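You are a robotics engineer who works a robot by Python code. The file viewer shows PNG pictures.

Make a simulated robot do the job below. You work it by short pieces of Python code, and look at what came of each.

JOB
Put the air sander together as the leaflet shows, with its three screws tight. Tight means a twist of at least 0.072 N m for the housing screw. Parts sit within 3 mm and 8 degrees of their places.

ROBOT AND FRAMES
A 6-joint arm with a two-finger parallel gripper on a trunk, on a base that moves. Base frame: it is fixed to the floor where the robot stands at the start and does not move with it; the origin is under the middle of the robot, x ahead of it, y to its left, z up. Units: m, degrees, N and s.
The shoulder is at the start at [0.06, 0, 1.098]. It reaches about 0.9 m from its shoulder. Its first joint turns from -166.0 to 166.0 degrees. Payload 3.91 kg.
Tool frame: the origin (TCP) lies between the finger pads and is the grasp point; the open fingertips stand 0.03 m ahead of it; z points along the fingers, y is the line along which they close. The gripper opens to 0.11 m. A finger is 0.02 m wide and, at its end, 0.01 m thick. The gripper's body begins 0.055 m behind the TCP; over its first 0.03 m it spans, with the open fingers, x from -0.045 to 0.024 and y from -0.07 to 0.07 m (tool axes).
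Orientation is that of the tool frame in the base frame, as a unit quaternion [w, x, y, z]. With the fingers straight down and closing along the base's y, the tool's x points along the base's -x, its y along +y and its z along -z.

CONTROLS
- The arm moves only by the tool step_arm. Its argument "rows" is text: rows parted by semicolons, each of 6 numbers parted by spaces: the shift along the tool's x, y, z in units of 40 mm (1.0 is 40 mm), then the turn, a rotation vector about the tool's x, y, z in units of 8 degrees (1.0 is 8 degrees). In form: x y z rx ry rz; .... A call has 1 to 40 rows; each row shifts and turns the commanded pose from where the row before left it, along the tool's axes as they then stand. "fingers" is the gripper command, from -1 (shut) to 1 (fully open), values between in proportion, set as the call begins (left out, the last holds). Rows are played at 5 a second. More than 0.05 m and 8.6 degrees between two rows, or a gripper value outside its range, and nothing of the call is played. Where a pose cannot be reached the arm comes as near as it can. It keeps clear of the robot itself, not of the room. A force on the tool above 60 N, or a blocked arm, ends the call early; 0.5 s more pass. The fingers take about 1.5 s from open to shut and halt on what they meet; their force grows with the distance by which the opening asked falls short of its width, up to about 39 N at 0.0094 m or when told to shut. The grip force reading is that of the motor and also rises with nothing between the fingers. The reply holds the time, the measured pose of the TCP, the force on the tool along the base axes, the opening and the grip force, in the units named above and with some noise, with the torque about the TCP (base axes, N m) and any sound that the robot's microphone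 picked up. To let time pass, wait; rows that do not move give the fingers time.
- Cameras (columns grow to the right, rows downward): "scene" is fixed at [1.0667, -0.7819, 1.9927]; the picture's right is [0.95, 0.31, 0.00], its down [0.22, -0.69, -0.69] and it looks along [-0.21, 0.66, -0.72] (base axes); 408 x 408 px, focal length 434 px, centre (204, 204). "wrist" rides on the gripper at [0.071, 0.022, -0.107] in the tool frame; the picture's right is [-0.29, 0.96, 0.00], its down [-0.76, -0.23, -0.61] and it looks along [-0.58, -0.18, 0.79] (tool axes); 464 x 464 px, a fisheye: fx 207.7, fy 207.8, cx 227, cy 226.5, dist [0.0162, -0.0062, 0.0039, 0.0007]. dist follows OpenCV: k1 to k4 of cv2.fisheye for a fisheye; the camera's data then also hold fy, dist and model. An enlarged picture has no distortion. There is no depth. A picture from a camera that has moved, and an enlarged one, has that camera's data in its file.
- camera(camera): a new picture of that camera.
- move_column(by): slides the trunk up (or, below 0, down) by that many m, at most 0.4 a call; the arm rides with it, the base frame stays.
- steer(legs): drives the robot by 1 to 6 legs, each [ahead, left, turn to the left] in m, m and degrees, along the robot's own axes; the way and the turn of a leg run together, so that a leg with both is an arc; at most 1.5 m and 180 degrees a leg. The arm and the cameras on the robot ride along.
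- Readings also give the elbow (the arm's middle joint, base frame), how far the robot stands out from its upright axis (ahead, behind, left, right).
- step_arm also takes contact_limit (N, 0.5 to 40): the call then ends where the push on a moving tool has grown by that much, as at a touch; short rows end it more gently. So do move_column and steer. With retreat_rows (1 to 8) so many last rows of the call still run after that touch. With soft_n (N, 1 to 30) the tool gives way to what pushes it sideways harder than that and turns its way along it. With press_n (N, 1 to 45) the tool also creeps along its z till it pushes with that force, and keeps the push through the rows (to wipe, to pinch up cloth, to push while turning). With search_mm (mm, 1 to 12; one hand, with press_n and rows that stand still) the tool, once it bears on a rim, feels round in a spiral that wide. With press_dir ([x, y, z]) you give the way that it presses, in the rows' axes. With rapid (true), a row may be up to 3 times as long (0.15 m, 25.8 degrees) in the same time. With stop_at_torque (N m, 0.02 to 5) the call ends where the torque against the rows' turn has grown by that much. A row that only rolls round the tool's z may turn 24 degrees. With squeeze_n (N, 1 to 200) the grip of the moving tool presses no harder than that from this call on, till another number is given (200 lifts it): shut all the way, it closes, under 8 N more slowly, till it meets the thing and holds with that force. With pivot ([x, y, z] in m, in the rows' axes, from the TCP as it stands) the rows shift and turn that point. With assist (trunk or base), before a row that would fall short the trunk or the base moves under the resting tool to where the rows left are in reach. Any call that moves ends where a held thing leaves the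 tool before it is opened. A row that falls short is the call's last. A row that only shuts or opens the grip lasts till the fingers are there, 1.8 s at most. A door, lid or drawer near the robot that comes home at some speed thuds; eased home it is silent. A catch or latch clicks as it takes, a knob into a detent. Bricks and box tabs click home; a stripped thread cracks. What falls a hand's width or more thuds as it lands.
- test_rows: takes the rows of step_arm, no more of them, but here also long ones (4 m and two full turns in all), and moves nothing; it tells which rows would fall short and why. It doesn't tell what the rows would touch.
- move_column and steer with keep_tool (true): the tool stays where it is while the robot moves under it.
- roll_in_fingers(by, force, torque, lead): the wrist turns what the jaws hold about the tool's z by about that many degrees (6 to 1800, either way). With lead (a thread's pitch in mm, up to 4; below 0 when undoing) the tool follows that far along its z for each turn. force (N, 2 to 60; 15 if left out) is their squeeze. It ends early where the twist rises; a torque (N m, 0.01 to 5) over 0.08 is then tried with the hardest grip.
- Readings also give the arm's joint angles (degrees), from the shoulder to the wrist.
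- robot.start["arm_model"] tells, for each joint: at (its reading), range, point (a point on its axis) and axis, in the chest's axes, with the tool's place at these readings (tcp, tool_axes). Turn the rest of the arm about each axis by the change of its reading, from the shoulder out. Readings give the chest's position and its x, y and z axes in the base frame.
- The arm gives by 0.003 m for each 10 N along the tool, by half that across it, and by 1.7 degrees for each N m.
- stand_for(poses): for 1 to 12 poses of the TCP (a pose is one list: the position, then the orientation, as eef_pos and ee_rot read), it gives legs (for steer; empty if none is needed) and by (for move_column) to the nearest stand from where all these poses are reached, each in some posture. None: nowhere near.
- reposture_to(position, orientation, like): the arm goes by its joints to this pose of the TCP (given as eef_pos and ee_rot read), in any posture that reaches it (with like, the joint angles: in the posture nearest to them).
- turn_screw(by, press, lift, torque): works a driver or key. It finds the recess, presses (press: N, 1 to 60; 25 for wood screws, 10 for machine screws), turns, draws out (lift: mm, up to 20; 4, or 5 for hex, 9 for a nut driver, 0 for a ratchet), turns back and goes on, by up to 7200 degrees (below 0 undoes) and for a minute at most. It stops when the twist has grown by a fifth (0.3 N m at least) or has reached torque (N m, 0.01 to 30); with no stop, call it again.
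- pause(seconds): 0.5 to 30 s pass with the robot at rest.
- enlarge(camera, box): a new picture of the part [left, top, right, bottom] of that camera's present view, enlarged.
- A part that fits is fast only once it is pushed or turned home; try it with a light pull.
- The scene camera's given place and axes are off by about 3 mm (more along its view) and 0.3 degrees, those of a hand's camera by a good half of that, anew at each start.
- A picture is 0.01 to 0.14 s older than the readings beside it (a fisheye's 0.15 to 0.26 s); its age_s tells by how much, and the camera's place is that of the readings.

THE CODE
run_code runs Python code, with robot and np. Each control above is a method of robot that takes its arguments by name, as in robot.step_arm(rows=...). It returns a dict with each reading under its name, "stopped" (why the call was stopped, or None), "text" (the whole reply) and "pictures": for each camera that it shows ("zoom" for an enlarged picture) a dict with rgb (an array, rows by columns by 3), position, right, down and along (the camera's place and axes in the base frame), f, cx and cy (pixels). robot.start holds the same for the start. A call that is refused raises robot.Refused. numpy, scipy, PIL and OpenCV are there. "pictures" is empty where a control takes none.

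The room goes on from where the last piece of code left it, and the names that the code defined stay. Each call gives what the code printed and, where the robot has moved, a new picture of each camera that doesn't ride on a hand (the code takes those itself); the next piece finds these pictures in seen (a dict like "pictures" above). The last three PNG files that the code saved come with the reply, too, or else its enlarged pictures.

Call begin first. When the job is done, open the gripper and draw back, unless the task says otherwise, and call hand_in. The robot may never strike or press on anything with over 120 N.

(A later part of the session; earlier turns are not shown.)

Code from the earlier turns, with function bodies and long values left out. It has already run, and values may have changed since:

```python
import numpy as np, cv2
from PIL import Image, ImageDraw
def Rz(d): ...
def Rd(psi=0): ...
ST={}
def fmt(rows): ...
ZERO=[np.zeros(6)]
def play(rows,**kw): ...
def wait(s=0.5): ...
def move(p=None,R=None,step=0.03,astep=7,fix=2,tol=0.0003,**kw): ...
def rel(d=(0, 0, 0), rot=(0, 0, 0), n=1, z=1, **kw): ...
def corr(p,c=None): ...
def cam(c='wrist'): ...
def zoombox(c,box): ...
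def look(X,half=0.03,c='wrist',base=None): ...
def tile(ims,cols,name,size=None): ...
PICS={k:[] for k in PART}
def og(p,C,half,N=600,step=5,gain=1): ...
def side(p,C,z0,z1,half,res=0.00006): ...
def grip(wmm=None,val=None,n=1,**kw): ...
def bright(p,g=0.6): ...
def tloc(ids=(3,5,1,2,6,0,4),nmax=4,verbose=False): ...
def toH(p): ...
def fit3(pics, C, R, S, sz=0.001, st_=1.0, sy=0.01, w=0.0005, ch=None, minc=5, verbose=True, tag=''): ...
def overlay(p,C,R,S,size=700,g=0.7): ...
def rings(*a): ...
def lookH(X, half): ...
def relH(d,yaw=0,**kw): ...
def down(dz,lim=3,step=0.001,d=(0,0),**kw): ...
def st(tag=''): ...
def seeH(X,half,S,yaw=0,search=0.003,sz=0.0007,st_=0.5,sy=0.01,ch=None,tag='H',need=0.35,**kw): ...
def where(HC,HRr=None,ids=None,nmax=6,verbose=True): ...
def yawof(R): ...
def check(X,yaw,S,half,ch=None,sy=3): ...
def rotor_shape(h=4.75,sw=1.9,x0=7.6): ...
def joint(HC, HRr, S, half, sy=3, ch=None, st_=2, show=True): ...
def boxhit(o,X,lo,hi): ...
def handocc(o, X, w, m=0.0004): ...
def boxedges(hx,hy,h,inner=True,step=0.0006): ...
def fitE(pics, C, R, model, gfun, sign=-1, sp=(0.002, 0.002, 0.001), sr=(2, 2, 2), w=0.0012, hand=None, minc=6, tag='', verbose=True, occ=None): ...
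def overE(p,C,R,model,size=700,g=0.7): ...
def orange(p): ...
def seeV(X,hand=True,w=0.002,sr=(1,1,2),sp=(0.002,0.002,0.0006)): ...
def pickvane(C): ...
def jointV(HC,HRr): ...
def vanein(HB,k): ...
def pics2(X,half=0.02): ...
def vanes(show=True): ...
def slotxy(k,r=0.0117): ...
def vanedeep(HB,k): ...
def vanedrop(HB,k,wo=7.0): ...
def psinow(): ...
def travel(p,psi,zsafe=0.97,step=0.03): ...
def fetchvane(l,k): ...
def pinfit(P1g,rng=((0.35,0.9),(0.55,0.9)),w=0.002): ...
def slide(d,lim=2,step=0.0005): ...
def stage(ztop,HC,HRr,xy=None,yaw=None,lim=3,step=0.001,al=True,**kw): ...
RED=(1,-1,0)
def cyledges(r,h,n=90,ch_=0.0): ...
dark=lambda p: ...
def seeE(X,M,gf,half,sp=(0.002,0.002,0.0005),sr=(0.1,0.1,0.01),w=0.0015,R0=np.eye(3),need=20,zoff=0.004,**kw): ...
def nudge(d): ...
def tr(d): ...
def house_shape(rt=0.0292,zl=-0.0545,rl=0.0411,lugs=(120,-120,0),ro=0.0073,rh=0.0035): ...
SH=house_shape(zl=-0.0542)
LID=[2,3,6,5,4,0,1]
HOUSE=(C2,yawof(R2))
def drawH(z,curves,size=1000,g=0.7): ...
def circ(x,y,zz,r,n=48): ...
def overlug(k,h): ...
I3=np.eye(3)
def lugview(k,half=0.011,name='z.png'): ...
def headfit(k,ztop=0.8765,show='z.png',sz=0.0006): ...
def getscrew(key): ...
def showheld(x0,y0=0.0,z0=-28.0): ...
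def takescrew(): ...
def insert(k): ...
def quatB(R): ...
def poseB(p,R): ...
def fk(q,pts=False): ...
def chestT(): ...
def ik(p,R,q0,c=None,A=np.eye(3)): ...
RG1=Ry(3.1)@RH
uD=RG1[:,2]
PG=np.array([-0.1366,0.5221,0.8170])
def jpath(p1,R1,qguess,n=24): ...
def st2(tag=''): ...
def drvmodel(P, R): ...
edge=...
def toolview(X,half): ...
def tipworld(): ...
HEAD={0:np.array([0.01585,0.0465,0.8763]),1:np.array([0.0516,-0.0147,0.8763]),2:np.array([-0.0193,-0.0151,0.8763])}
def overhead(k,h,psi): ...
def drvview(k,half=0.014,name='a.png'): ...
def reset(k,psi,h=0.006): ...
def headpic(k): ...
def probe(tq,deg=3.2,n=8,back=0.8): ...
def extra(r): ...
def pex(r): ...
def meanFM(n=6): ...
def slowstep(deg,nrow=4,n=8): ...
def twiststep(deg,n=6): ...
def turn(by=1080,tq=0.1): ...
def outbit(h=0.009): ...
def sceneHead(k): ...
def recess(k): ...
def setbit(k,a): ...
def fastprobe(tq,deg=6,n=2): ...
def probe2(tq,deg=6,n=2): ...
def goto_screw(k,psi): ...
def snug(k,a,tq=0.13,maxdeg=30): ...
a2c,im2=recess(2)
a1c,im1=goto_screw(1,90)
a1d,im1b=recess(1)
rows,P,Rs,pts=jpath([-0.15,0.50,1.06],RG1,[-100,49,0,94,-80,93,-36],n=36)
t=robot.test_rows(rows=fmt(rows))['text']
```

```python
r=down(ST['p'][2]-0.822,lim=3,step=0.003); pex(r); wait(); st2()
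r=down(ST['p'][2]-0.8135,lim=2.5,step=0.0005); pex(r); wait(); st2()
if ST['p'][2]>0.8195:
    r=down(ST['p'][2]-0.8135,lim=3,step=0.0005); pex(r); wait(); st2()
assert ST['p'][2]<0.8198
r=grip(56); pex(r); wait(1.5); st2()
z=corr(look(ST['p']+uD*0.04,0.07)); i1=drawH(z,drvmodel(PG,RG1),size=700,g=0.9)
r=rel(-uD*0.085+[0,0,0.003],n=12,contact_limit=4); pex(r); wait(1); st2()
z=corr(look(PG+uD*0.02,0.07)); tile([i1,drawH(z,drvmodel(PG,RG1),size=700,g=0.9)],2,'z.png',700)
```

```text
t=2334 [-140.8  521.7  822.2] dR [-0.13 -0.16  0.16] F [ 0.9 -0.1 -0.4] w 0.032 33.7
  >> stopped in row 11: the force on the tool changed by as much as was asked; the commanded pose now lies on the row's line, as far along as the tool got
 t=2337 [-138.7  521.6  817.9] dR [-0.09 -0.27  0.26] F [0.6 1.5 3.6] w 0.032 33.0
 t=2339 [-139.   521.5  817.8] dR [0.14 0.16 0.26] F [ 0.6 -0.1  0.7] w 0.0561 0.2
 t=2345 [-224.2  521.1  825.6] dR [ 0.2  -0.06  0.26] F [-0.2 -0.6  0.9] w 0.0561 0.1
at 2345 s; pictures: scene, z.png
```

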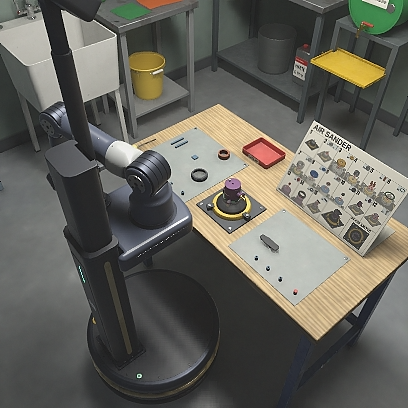

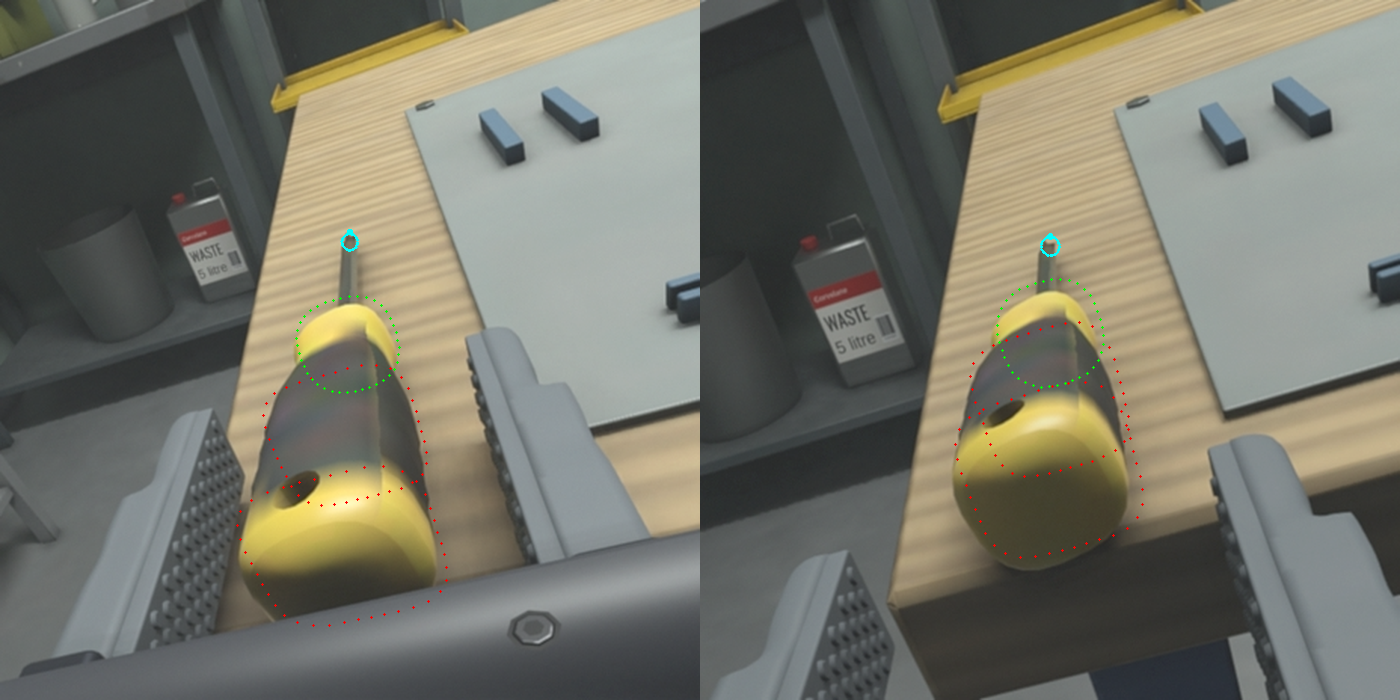

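```python
r=move(np.array([-0.23,0.522,0.96]),RG1,fix=0,step=0.015); pex(r); wait(); st2()
rows,P,Rs,pts=jpath([-0.16,0.522,0.98],Rd(0),[-75,38,0,86,0,55,74],n=30)
print('lowest',P[:,2].min(),np.abs(np.array(rows)).max(0))
r=play(rows+ZERO); pex(r); wait(); st()
travel([-0.119,0.5235,0.875],0,zsafe=0.97); wait(1); st()
z=toH(lookH(np.array([0.01,0,-0.06]),0.07)); 
og(z,np.array([0.0,0,0.816-ST['p'][2]]),0.06,800,10).save('z.png')
```

```text
t=2348 [-228.8  521.7  959.4] dR [-0.19  0.25  0.09] F [-0.2  0.2  0. ] w 0.0561 0.1
q0 [-109.   66.    0.   83.  -72.   97.  -30.] q1 [-75.  39.   0.  86.   0.  55.  74.] err 0.0
lowest 0.9330062505551266 [0.1015 0.1156 0.1905 0.4084 0.3227 0.7482]
 t=2356 p [-161.2  522.8  979.9] ypr [-0.2 -0.4 -0.1] F [-0.3  0.3 -0. ] M [ 0.01 -0.    0.01] w=56.1 gf 0.0  
 t=2360 p [-119.1  524.9  874.4] ypr [0.4 0.1 0.2] F [-0.1  0.   0.1] M [ 0.01  0.01 -0.01] w=56.1 gf 0.1
at 2360 s; pictures: scene, z.png
```

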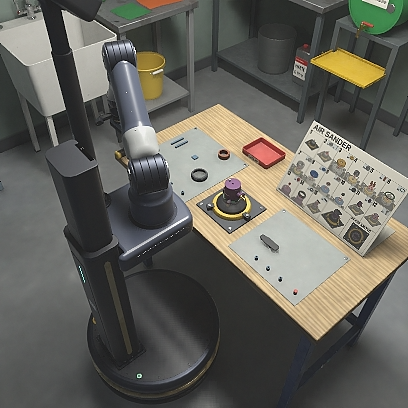

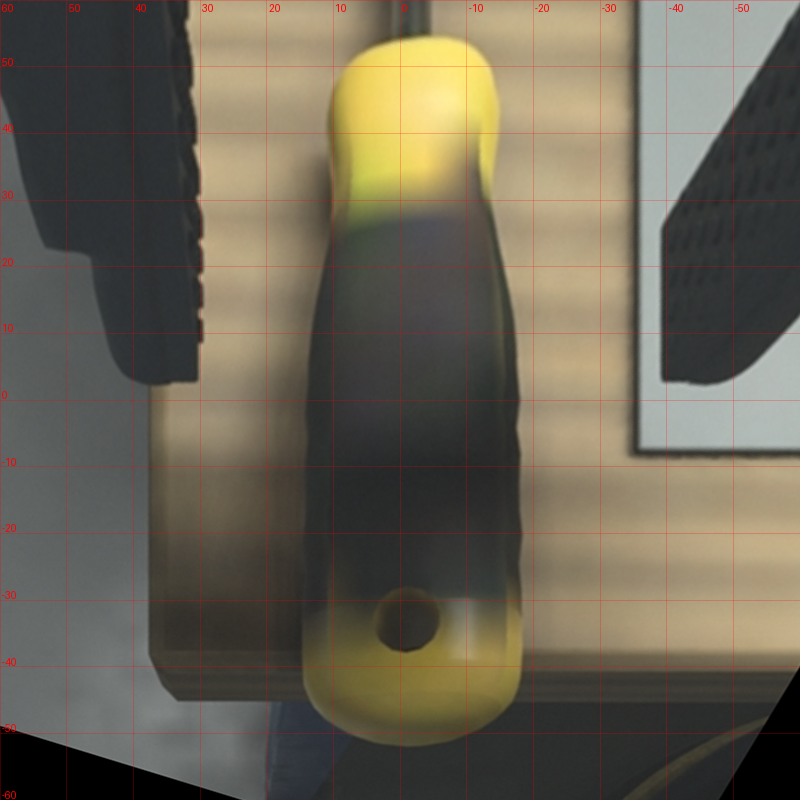

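```python
r=down(ST['p'][2]-0.8368,lim=5,step=0.004,d=(-0.002,-0.0018)); pex(r); wait(); st()
grip(val=-1,squeeze_n=38); wait(1.2); st()
assert 0.031<ST['r']['grip_width']<0.035
r=down(-0.04,lim=10,step=0.004); pex(r); wait(); st()
travel([0.3393,0.3055,0.865],90.3,zsafe=0.93); wait(1); st()
r=down(ST['p'][2]-0.8415,lim=3,step=0.003); pex(r); wait(); st()
r=down(ST['p'][2]-0.834,lim=2.5,step=0.0005); pex(r); wait(); st()
if ST['p'][2]>0.8385: r=down(ST['p'][2]-0.834,lim=3,step=0.0005); pex(r); wait(); st()
assert ST['p'][2]<0.8388
r=grip(56); pex(r); wait(1.5); st()
r=down(-0.06,lim=5,step=0.005); pex(r); grip(100); wait(1)
travel([0.338,0.40,0.90],90,zsafe=0.895); wait(1); st()
z=corr(look(np.array([0.337,0.355,0.815]),0.11)); og(z,np.array([0.337,0.355,0.815]),0.11,660,20).save('z.png')
```

```text
t=2362 p [-119.9  522.1  835.9] ypr [0.4 0.1 0.2] F [ 0.  -0.2  0. ] M [-0.02  0.01 -0.01] w=56.1 gf 0.1  
 t=2364 p [-119.8  522.3  836. ] ypr [0.4 0.2 0.1] F [ 0.1  0.1 -0.1] M [0.03 0.03 0.01] w=32.7 gf 39.2  
 t=2367 p [-121.   522.5  875.8] ypr [0.4 0.2 0.1] F [-0.2 -0.3 -0.8] M [-0.06  0.04 -0.03] w=32.7 gf 39.6  
 t=2376 p [338.1 305.3 865.6] ypr [90.   0.   0.1] F [ 0.1  0.1 -1. ] M [-0.06 -0.   -0.01] w=32.7 gf 39.3  
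 t=2378 p [339.2 305.7 841.5] ypr [90.   0.1  0.1] F [ 0.3  0.2 -0.8] M [-0.07 -0.04  0.  ] w=32.7 gf 39.1  
  >> stopped in row 15: the force on the tool changed by as much as was asked; the commanded pose now lies on the row's line, as far along as the tool got
 t=2382 p [339.4 304.6 835.8] ypr [90.   0.2  0.2] F [-0.4 -0.1  0.4] M [-0.02  0.02 -0.01] w=32.7 gf 39.1  
 t=2385 p [339.6 304.7 835.7] ypr [90.   0.1  0.1] F [ 0.1 -0.1  0.1] M [ 0.   -0.02  0.01] w=55.6 gf 0.1  
 t=2393 p [336.1 400.  900.6] ypr [90.  0. -0.] F [ 0.1 -0.3 -0. ] M [ 0.01 -0.01 -0.02] w=100.1 gf 0.1
at 2393 s; pictures: scene, z.png
```

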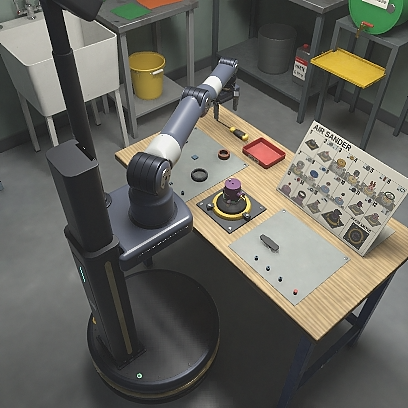

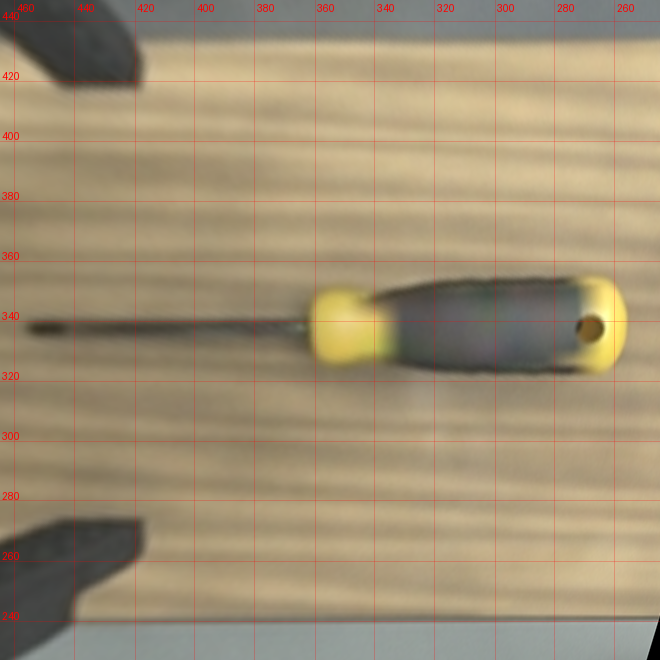

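```python
grip(24); wait(1)
travel([0.20,0.25,1.0],0,zsafe=1.0); travel([0.06,-0.16,1.0],0,zsafe=1.0); wait(1); st()
w=cam('wrist'); Image.fromarray(w['rgb']).resize((928,928),Image.LANCZOS).save('w.png')
z1=zoombox('scene',[272,172,340,240]); z2=zoombox('scene',[310,185,378,253])
tile([z1['rgb'],z2['rgb']],2,'a.png',950)
print([ (k,len(v)) for k,v in PICS.items()])
```

```text
t=2407 p [  60.6 -158.3  998.7] ypr [-0.3 -0.1  0.1] F [ 0.1  0.1 -0. ] M [ 0.03 -0.01  0.01] w=23.8 gf 0.1  
[('v1', 2), ('v2', 3), ('v3', 3), ('v4', 3), ('pin', 1), ('cyl', 4), ('grip', 4), ('blue', 3), ('gold', 3), ('red', 5), ('spacer', 2), ('brg', 4), ('s1', 4), ('s2', 4), ('s3', 3), ('valve', 1), ('lever', 4), ('oring', 4), ('rotor', 3), ('house', 4), ('b1', 2), ('b2', 1), ('b3', 2), ('b4', 0), ('spin', 0), ('brown', 2)]
at 2407 s; pictures: scene, w.png, a.png
```

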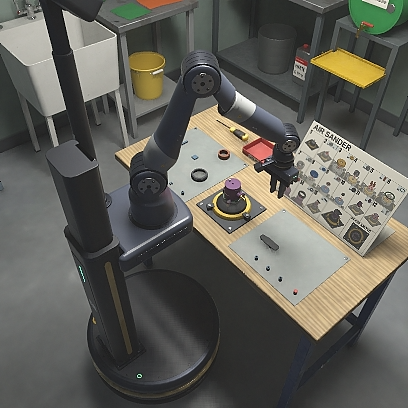

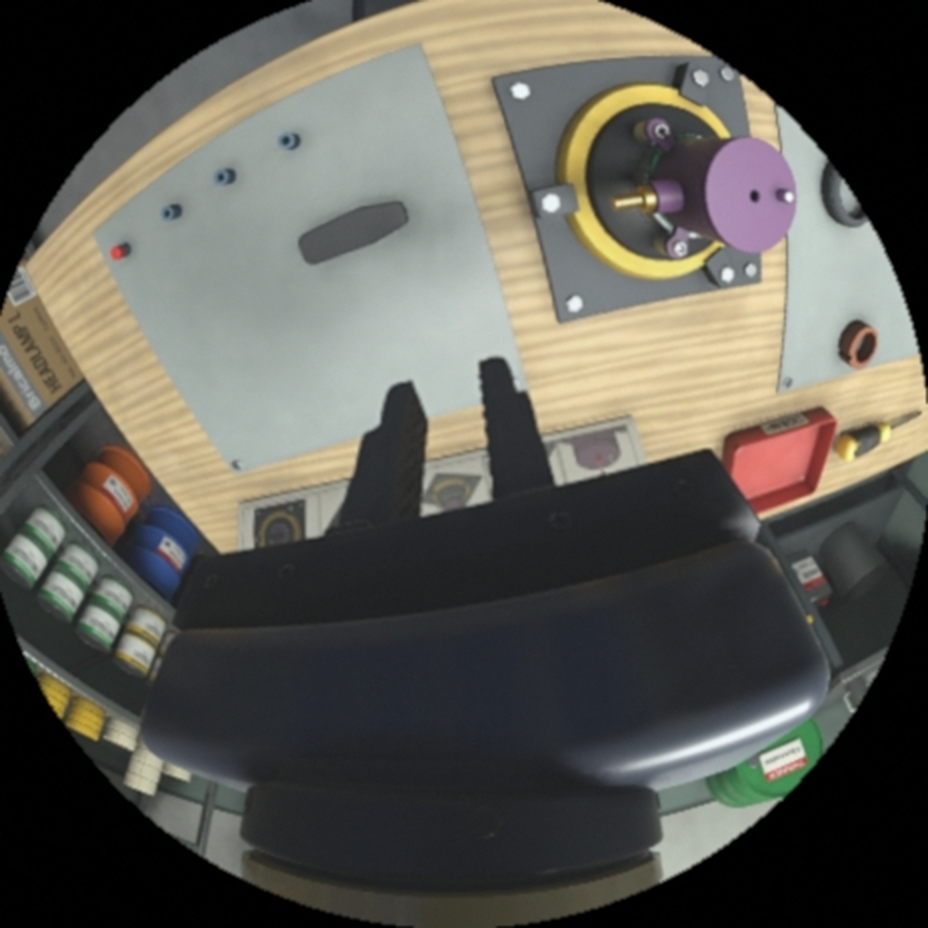

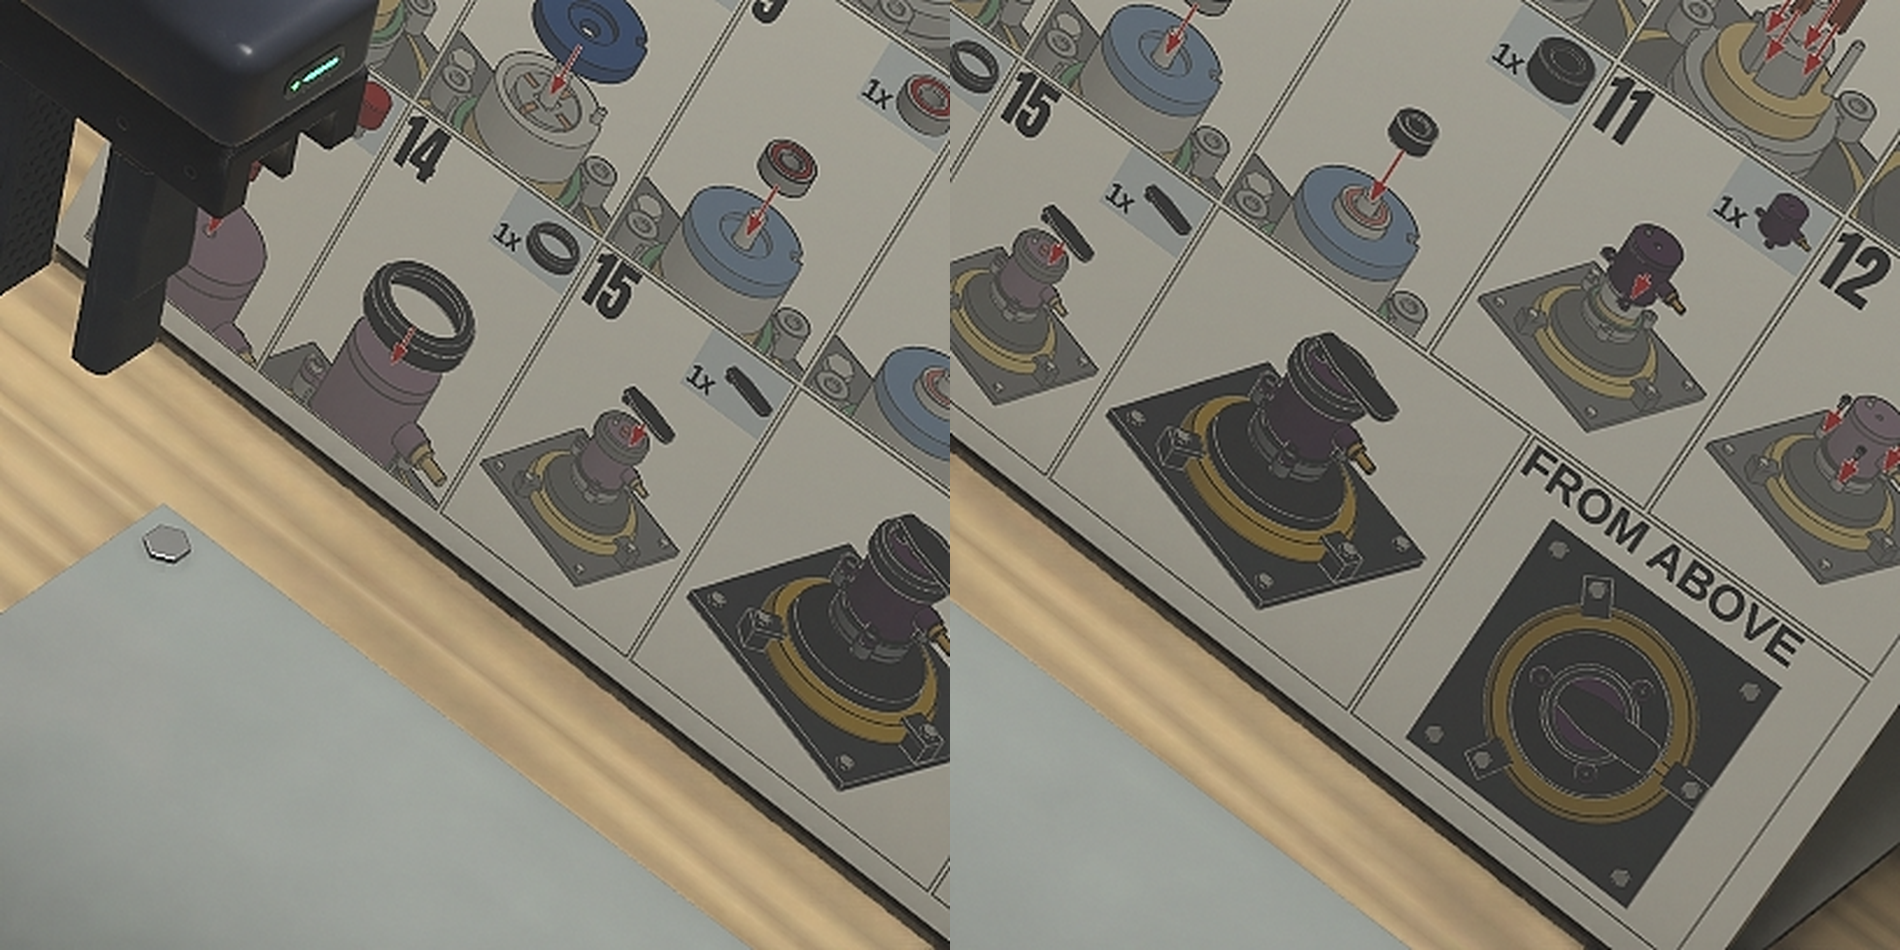

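```python
print(HOUSE, np.shape(SH))
grip(70); wait(1)
HP=[]
for psi in (0,150,-90):
    u=np.array([np.cos(np.radians(psi)),np.sin(np.radians(psi)),0])
    travel(np.array([0.016,0.006,0.995])+u*0.012,psi,zsafe=0.995); wait(1); tloc(LID,6,True)
    HP.append(corr(look(np.array([0.016,0.006,0.924]),0.033,base=ST['b']),ST['c']))
X0=HOUSE[0] if isinstance(HOUSE,(tuple,list)) else np.array([0.01581,0.00619,0.92393])
C,R=fit3(HP,np.array([0.0158,0.006,0.9239]),Rz(90.5),SH,sz=0.002,st_=2,sy=3,tag='housing',w=0.0007)
tile([overlay(p,C,R,SH) for p in HP],3,'a.png',660)
```

```text
(array([0.0158, 0.0062, 0.9239]), np.float64(90.55852066494217)) (344, 6)
locate [2, 3, 6, 5, 1] res mrad [0.05 0.01 0.04 0.05 0.03] tcp [ 28.76   6.94 994.57] ypr [-0.22  0.08 -0.07]
locate [2, 3, 6, 5, 4, 0] res mrad [0.05 0.09 0.08 0.02 0.05 0.07] tcp [  5.93  12.96 995.75] ypr [150.15  -0.18   0.21]
locate [2, 3, 6, 4, 0] res mrad [0.05 0.09 0.04 0.04 0.02] tcp [ 15.69  -6.25 994.89] ypr [-90.14   0.2   -0.05]
housing C [ 15.65   5.71 923.88] yaw,pitch,roll [90.19  0.03  0.04] sd [0.01 0.01 0.02 0.02 0.02 0.02] inl 308/1032 bias -0.00
at 2430 s; pictures: scene, a.png
```

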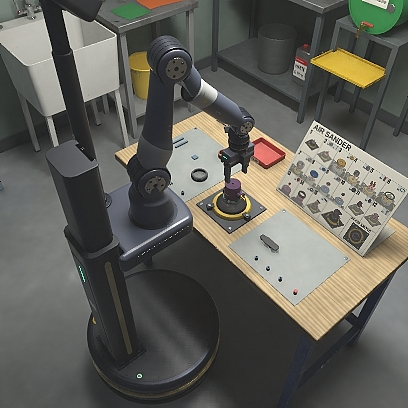

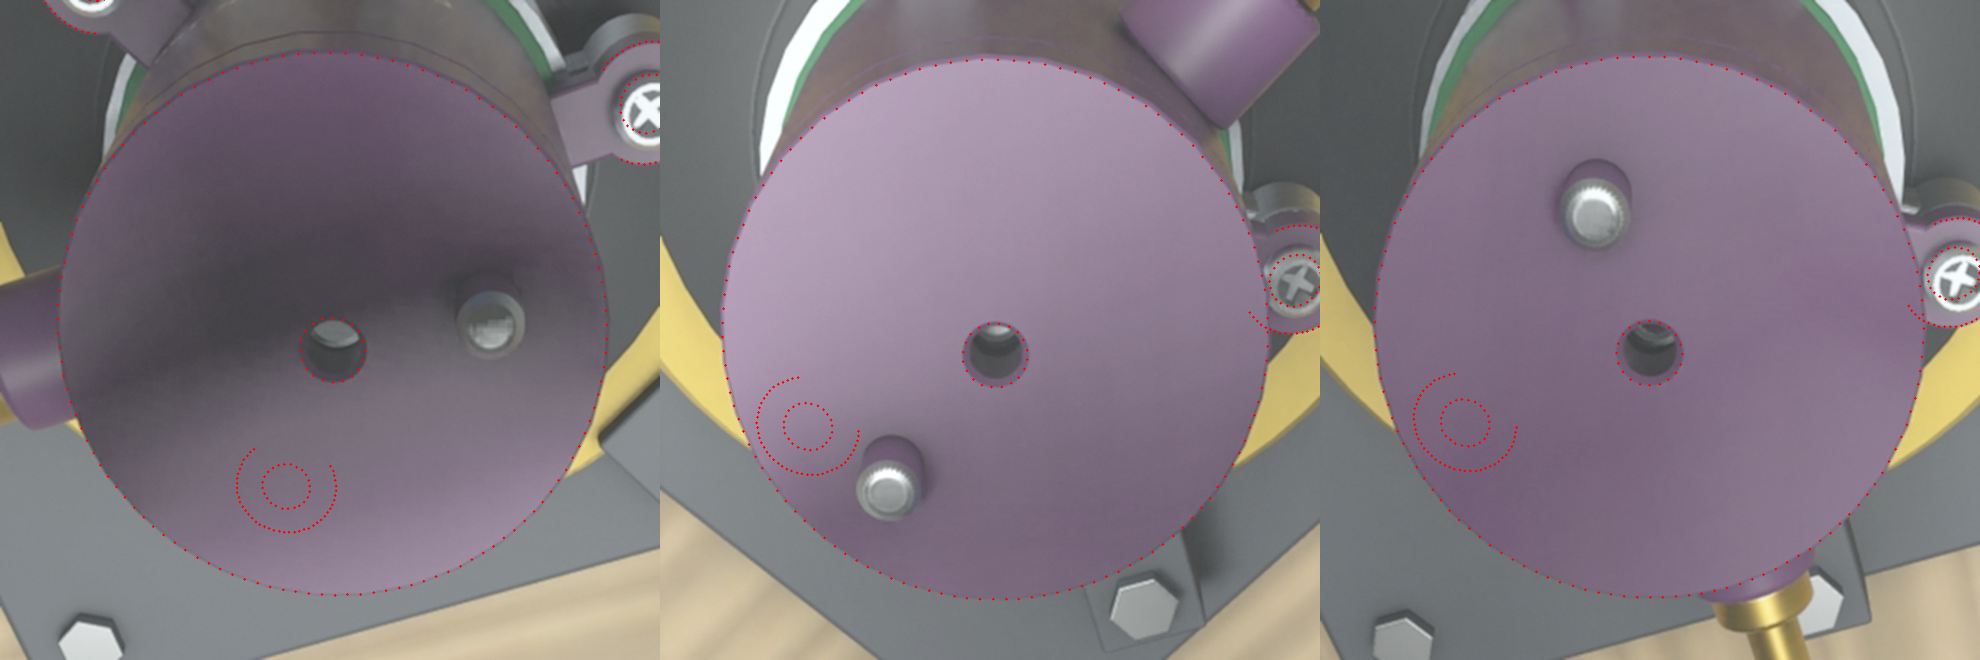

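```python
HTOP=C.copy(); HYAW=yawof(R)
tile([og(p,np.array([0.0156,0.0227,0.932]),0.007,500,1) for p in HP],3,'b.png',600)
grip(26); wait(1)
VX=np.array([-0.085,-0.4065,0.820]); VP=[]
for psi in (-120,0):
    travel(VX+[0,0,0.048],psi,zsafe=0.99 if psi==-120 else 0.868); wait(1); st()
    VP.append(corr(look(VX-[0,0,0.005],0.013)))
print(ST['r']['joint angles'])
s=look(VX,0.04,'scene')
tile([bright(VP[0],0.7)['rgb'],bright(VP[1],0.7)['rgb'],bright(s,0.7)['rgb'][134:274,134:274]],3,'a.png',660)
```

```text
t=2439 p [ -84.6 -407.1  868.9] ypr [-120.1   -0.    -0.2] F [ 0.1 -0.1  0.2] M [ 0.02  0.01 -0.02] w=26.6 gf 0.1  
 t=2445 p [ -86.1 -406.6  867.4] ypr [-0.1 -0.1 -0.2] F [-0.   0.3 -0.1] M [ 0.03 -0.01  0.  ] w=26.6 gf 0.0  
[67.4, 57.0, 0.0, 75.0, 0.1, 47.8, -67.6]
at 2445 s; pictures: scene, b.png, a.png
```

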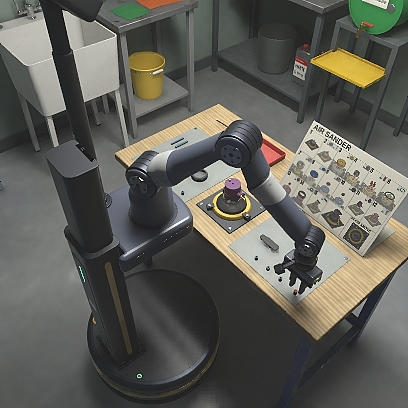

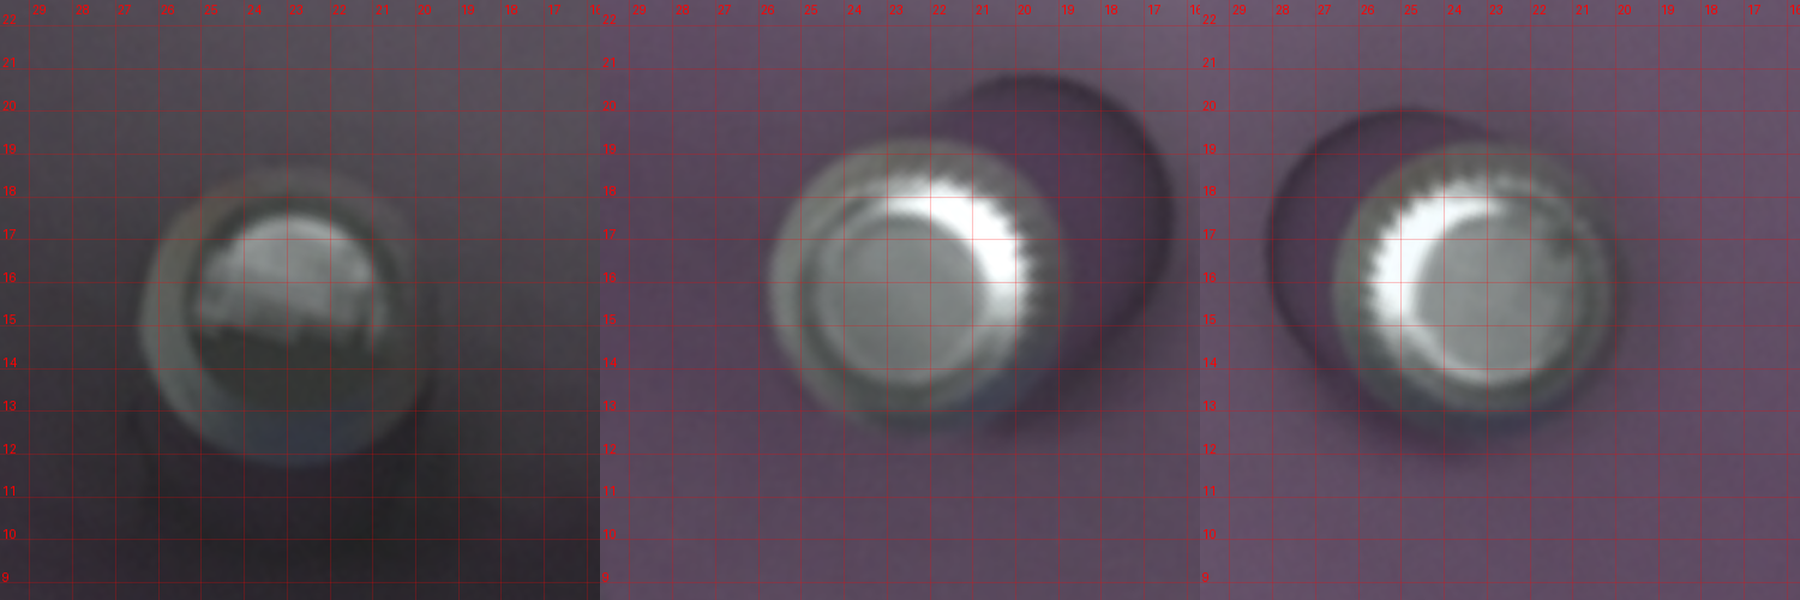

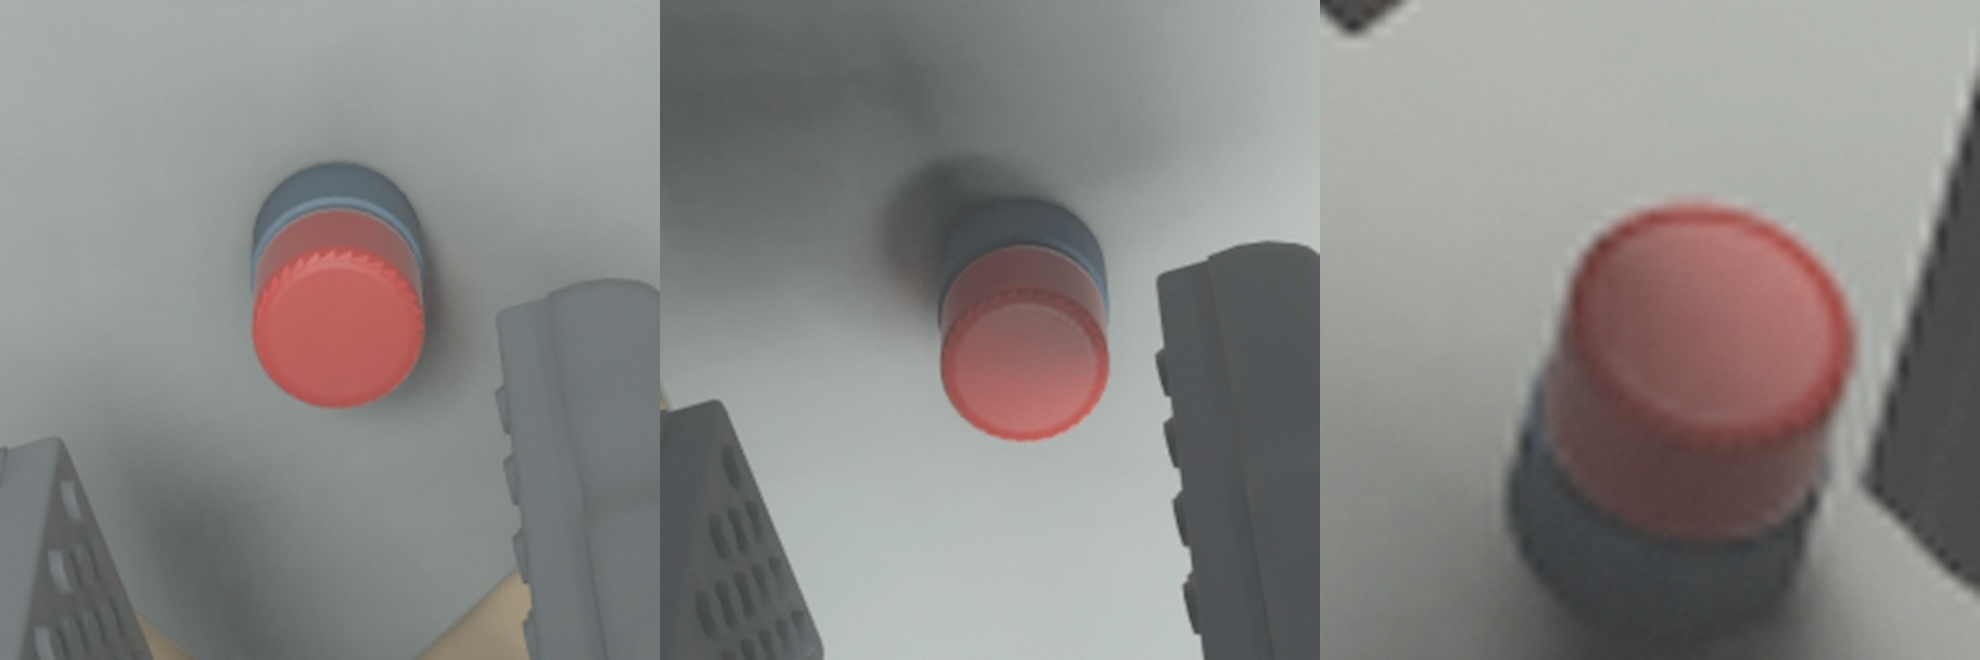

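```python
PEG=np.array([0.01565,0.0228,0.9319])
for p in VP:
    print(np.round(p['position']*1000,1))
tile([og(p,np.array([-0.0845,-0.4055,0.818]),0.012,600,2) for p in VP]+[side(VP[1],np.array([-0.0845,-0.4055,0.818]),0.795,0.830,0.0175)],3,'a.png',660)
```

```text
[ -29.6 -354.7  975.3]
[-160.  -383.5  975.6]
at 2445 s; pictures: a.png
```

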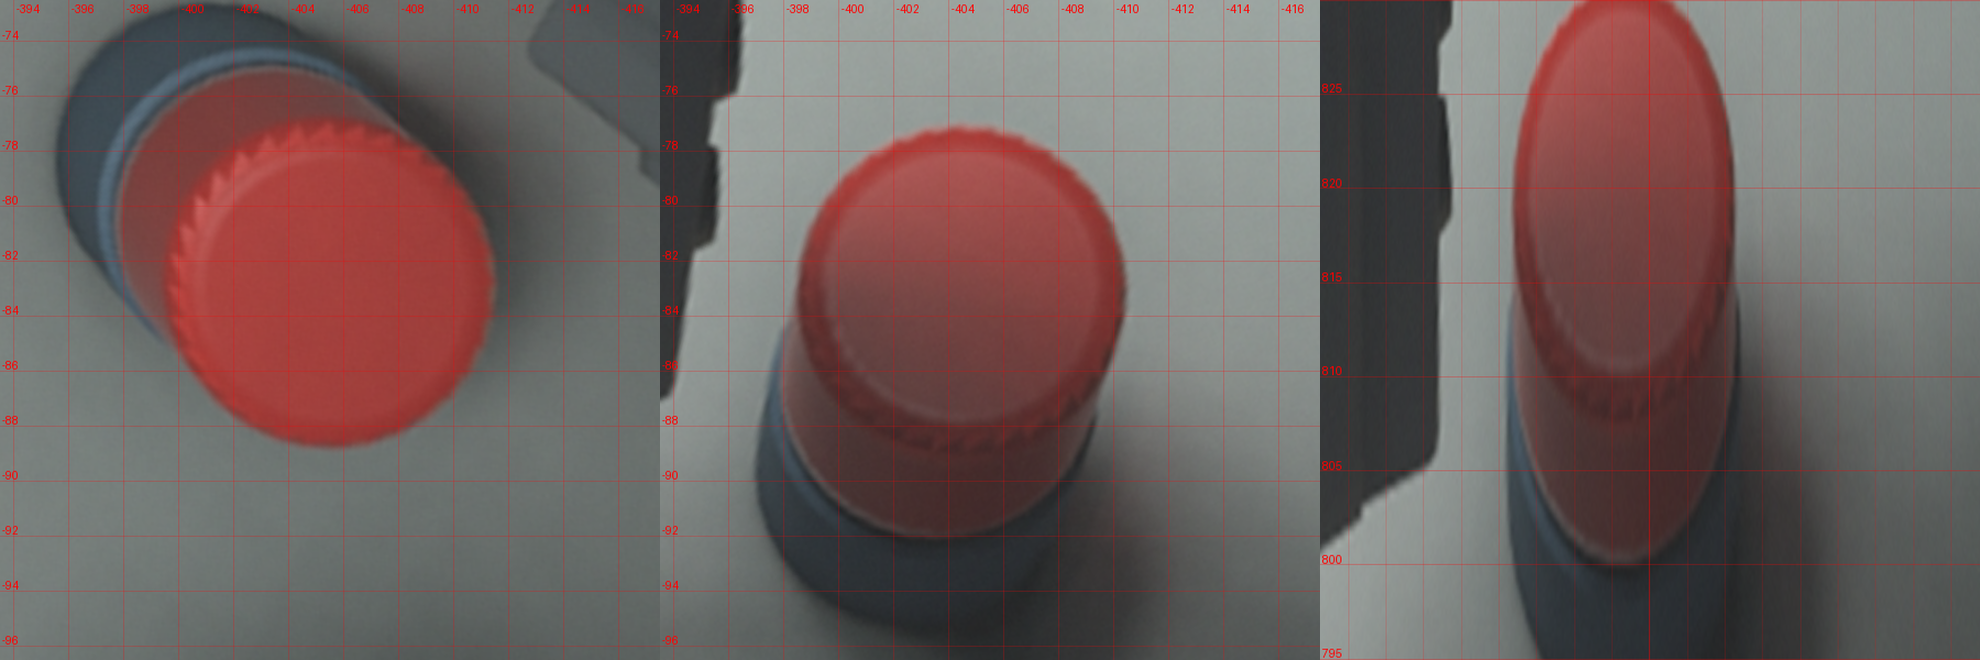

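```python
VX=np.array([-0.0829,-0.4048,0.818]); SV=rings((5.95,0))
grip(20); wait(1.2)
C,R=seeH(VX-ST['p'],0.014,SV,sz=0.0004,st_=0.3,ch=RED,need=0.2)
relH([C[0]-0.002,C[1]-0.0001,C[2]+0.0265],0,n=4,contact_limit=4); wait(1); st(str(ST['r']['stopped']))
C,R=seeH([0.002,0,-0.0265],0.014,SV,sz=0.0004,st_=0.3,ch=RED,need=0.2)
if abs(C[1])>0.0007: nudge([0,C[1]*0.7]); C,R=seeH([C[0],0,-0.0265],0.014,SV,sz=0.0004,st_=0.3,ch=RED,need=0.2)
z=toH(lookH(C,0.014)); i1=drawH(z,[(circ(*(C*1000),5.95),'yellow')],size=700)
grip(val=-1,squeeze_n=14); wait(1.2); st()
z=toH(lookH(C,0.014)); tile([i1,drawH(z,[(circ(*(C*1000),5.95),'yellow')],size=700)],2,'z.png',700)
```

```text
H C [  2.99   2.46 -49.08] yaw,pitch,roll [-0.   -0.13 -0.27] sd [0.15 0.04 0.28 0.27 0.27 0.01] inl 50/72 bias 0.00
None t=2449 p [ -84.5 -404.9  845.3] ypr [-0.1 -0.1 -0.2] F [0.2 0.1 0.2] M [ 0.04  0.01 -0.03] w=20.4 gf 0.0  
H C [  2.19  -0.36 -27.13] yaw,pitch,roll [ 0.    0.14 -0.16] sd [0.15 0.05 0.26 0.26 0.25 0.01] inl 55/72 bias 0.00
 t=2452 p [ -84.1 -405.   845.2] ypr [-0.1 -0.1  0.1] F [-0.1 -0.2  1.3] M [-0.01  0.03 -0.03] w=10.8 gf 12.9
at 2452 s; pictures: scene, z.png
```

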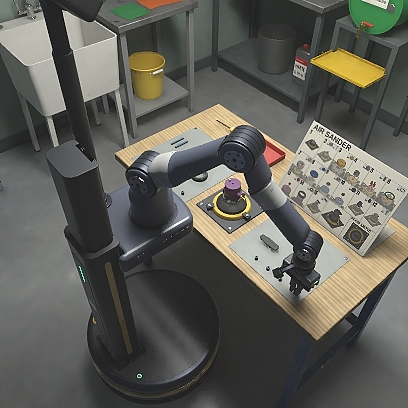

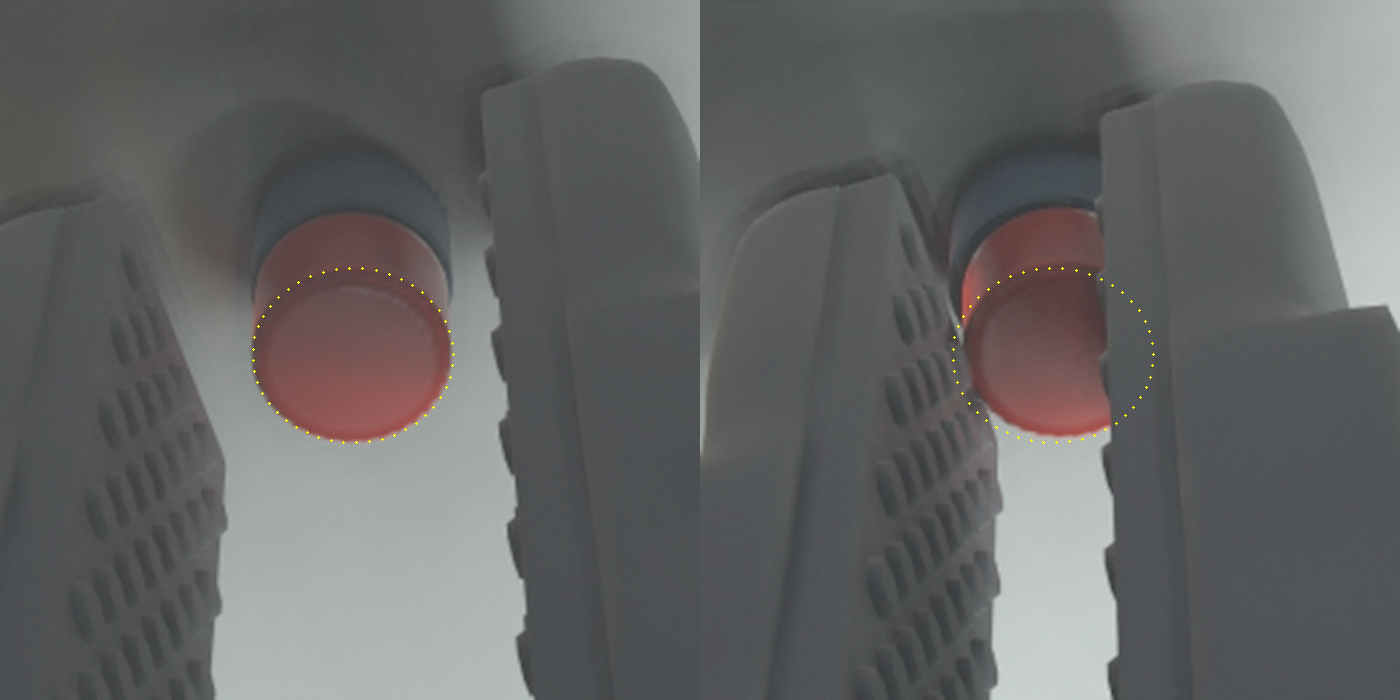

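```python
r=down(-0.02,lim=5,step=0.002); wait(); st(str(r['stopped'])[:30])
r=down(-0.035,lim=5,step=0.005); wait(1); st()
Cv=np.array([0.00205,0.0003,-0.0271])
def showvalve(Cv):
    z=toH(lookH(Cv-[0,0,0.005],0.011)); c=Cv*1000
    s=look(ST['p']+[0,0,-0.036],0.04,'scene')
    tile([drawH(z,[(circ(*c,5.95),'yellow'),(circ(c[0],c[1],c[2]-6.6,5.95),'lime'),(circ(c[0],c[1],c[2]-14.6,2.5),'cyan')],size=900),bright(s,0.7)['rgb'][102:306,102:306]],2,'z.png',900)
showvalve(Cv)
```

```text
None t=2454 p [ -85.  -404.   865.6] ypr [-0.1 -0.1  0.1] F [ 0.2 -0.4  0.1] M [-0.   -0.05 -0.02] w=10.8 gf 13.5  
 t=2458 p [ -85.  -404.9  900.8] ypr [-0.1 -0.1  0.1] F [0.1 0.2 0.1] M [0.01 0.03 0.01] w=10.8 gf 13.4
at 2458 s; pictures: scene, z.png
```

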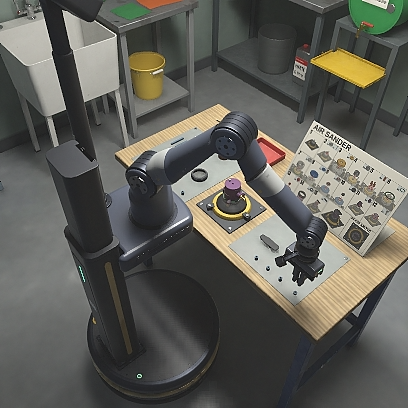

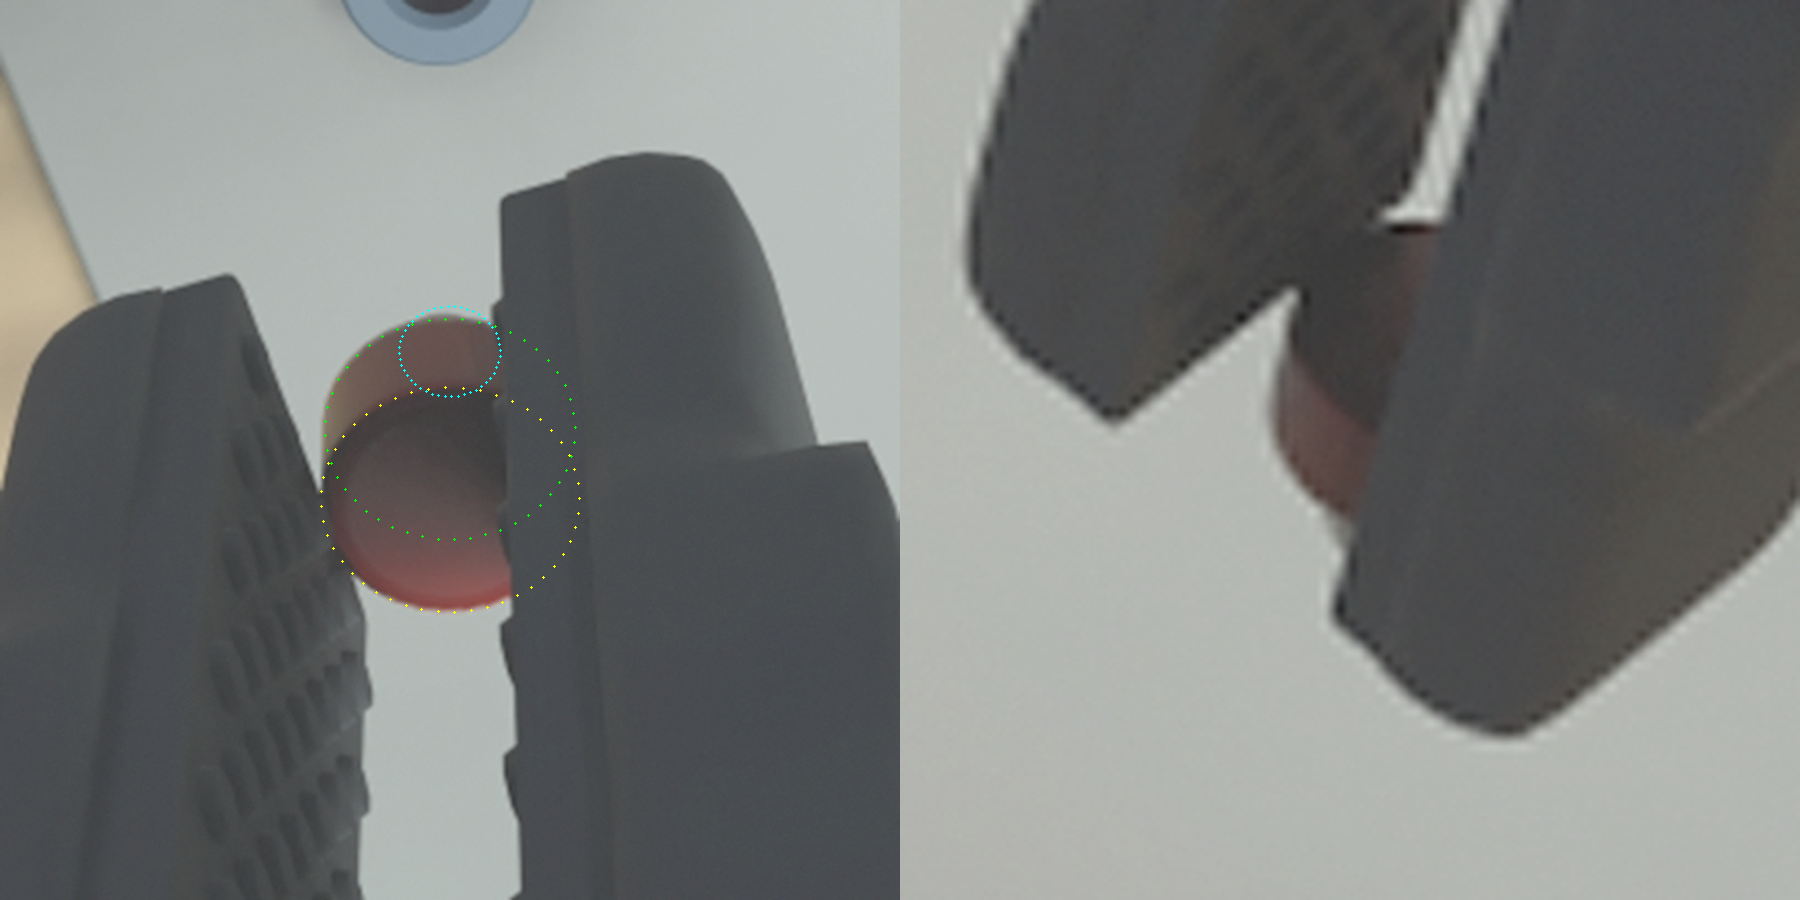

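```python
Cv=np.array([0.00195,0.0003,-0.0271])
travel(HTOP+[0,0,0.075]-Rz(45)@Cv*[1,1,0],45,zsafe=1.0); wait(1); st()
X,Rw=where(Cv,I3); s=look(X-[0,0,0.007],0.04,'scene'); c=X*1000
im=drawH(s,[(circ(*c,5.95),'yellow'),(circ(c[0],c[1],c[2]-7,5.95),'lime'),(circ(c[0],c[1],c[2]-13,2.5),'cyan')],size=2448).crop((874,874,1574,1574)); im.save('z.png')
```

```text
t=2465 p [ 14.5   5.1 999.8] ypr [44.7 -0.   0.3] F [-0.1 -0.2  0.1] M [ 0.05 -0.   -0.03] w=10.8 gf 13.0  
locate [2, 3, 6, 5, 1] res mrad [0.03 0.04 0.02 0.07 0.05] tcp [ 14.89   5.76 999.33] ypr [44.75 -0.08  0.33]
at 2465 s; pictures: scene, z.png
```

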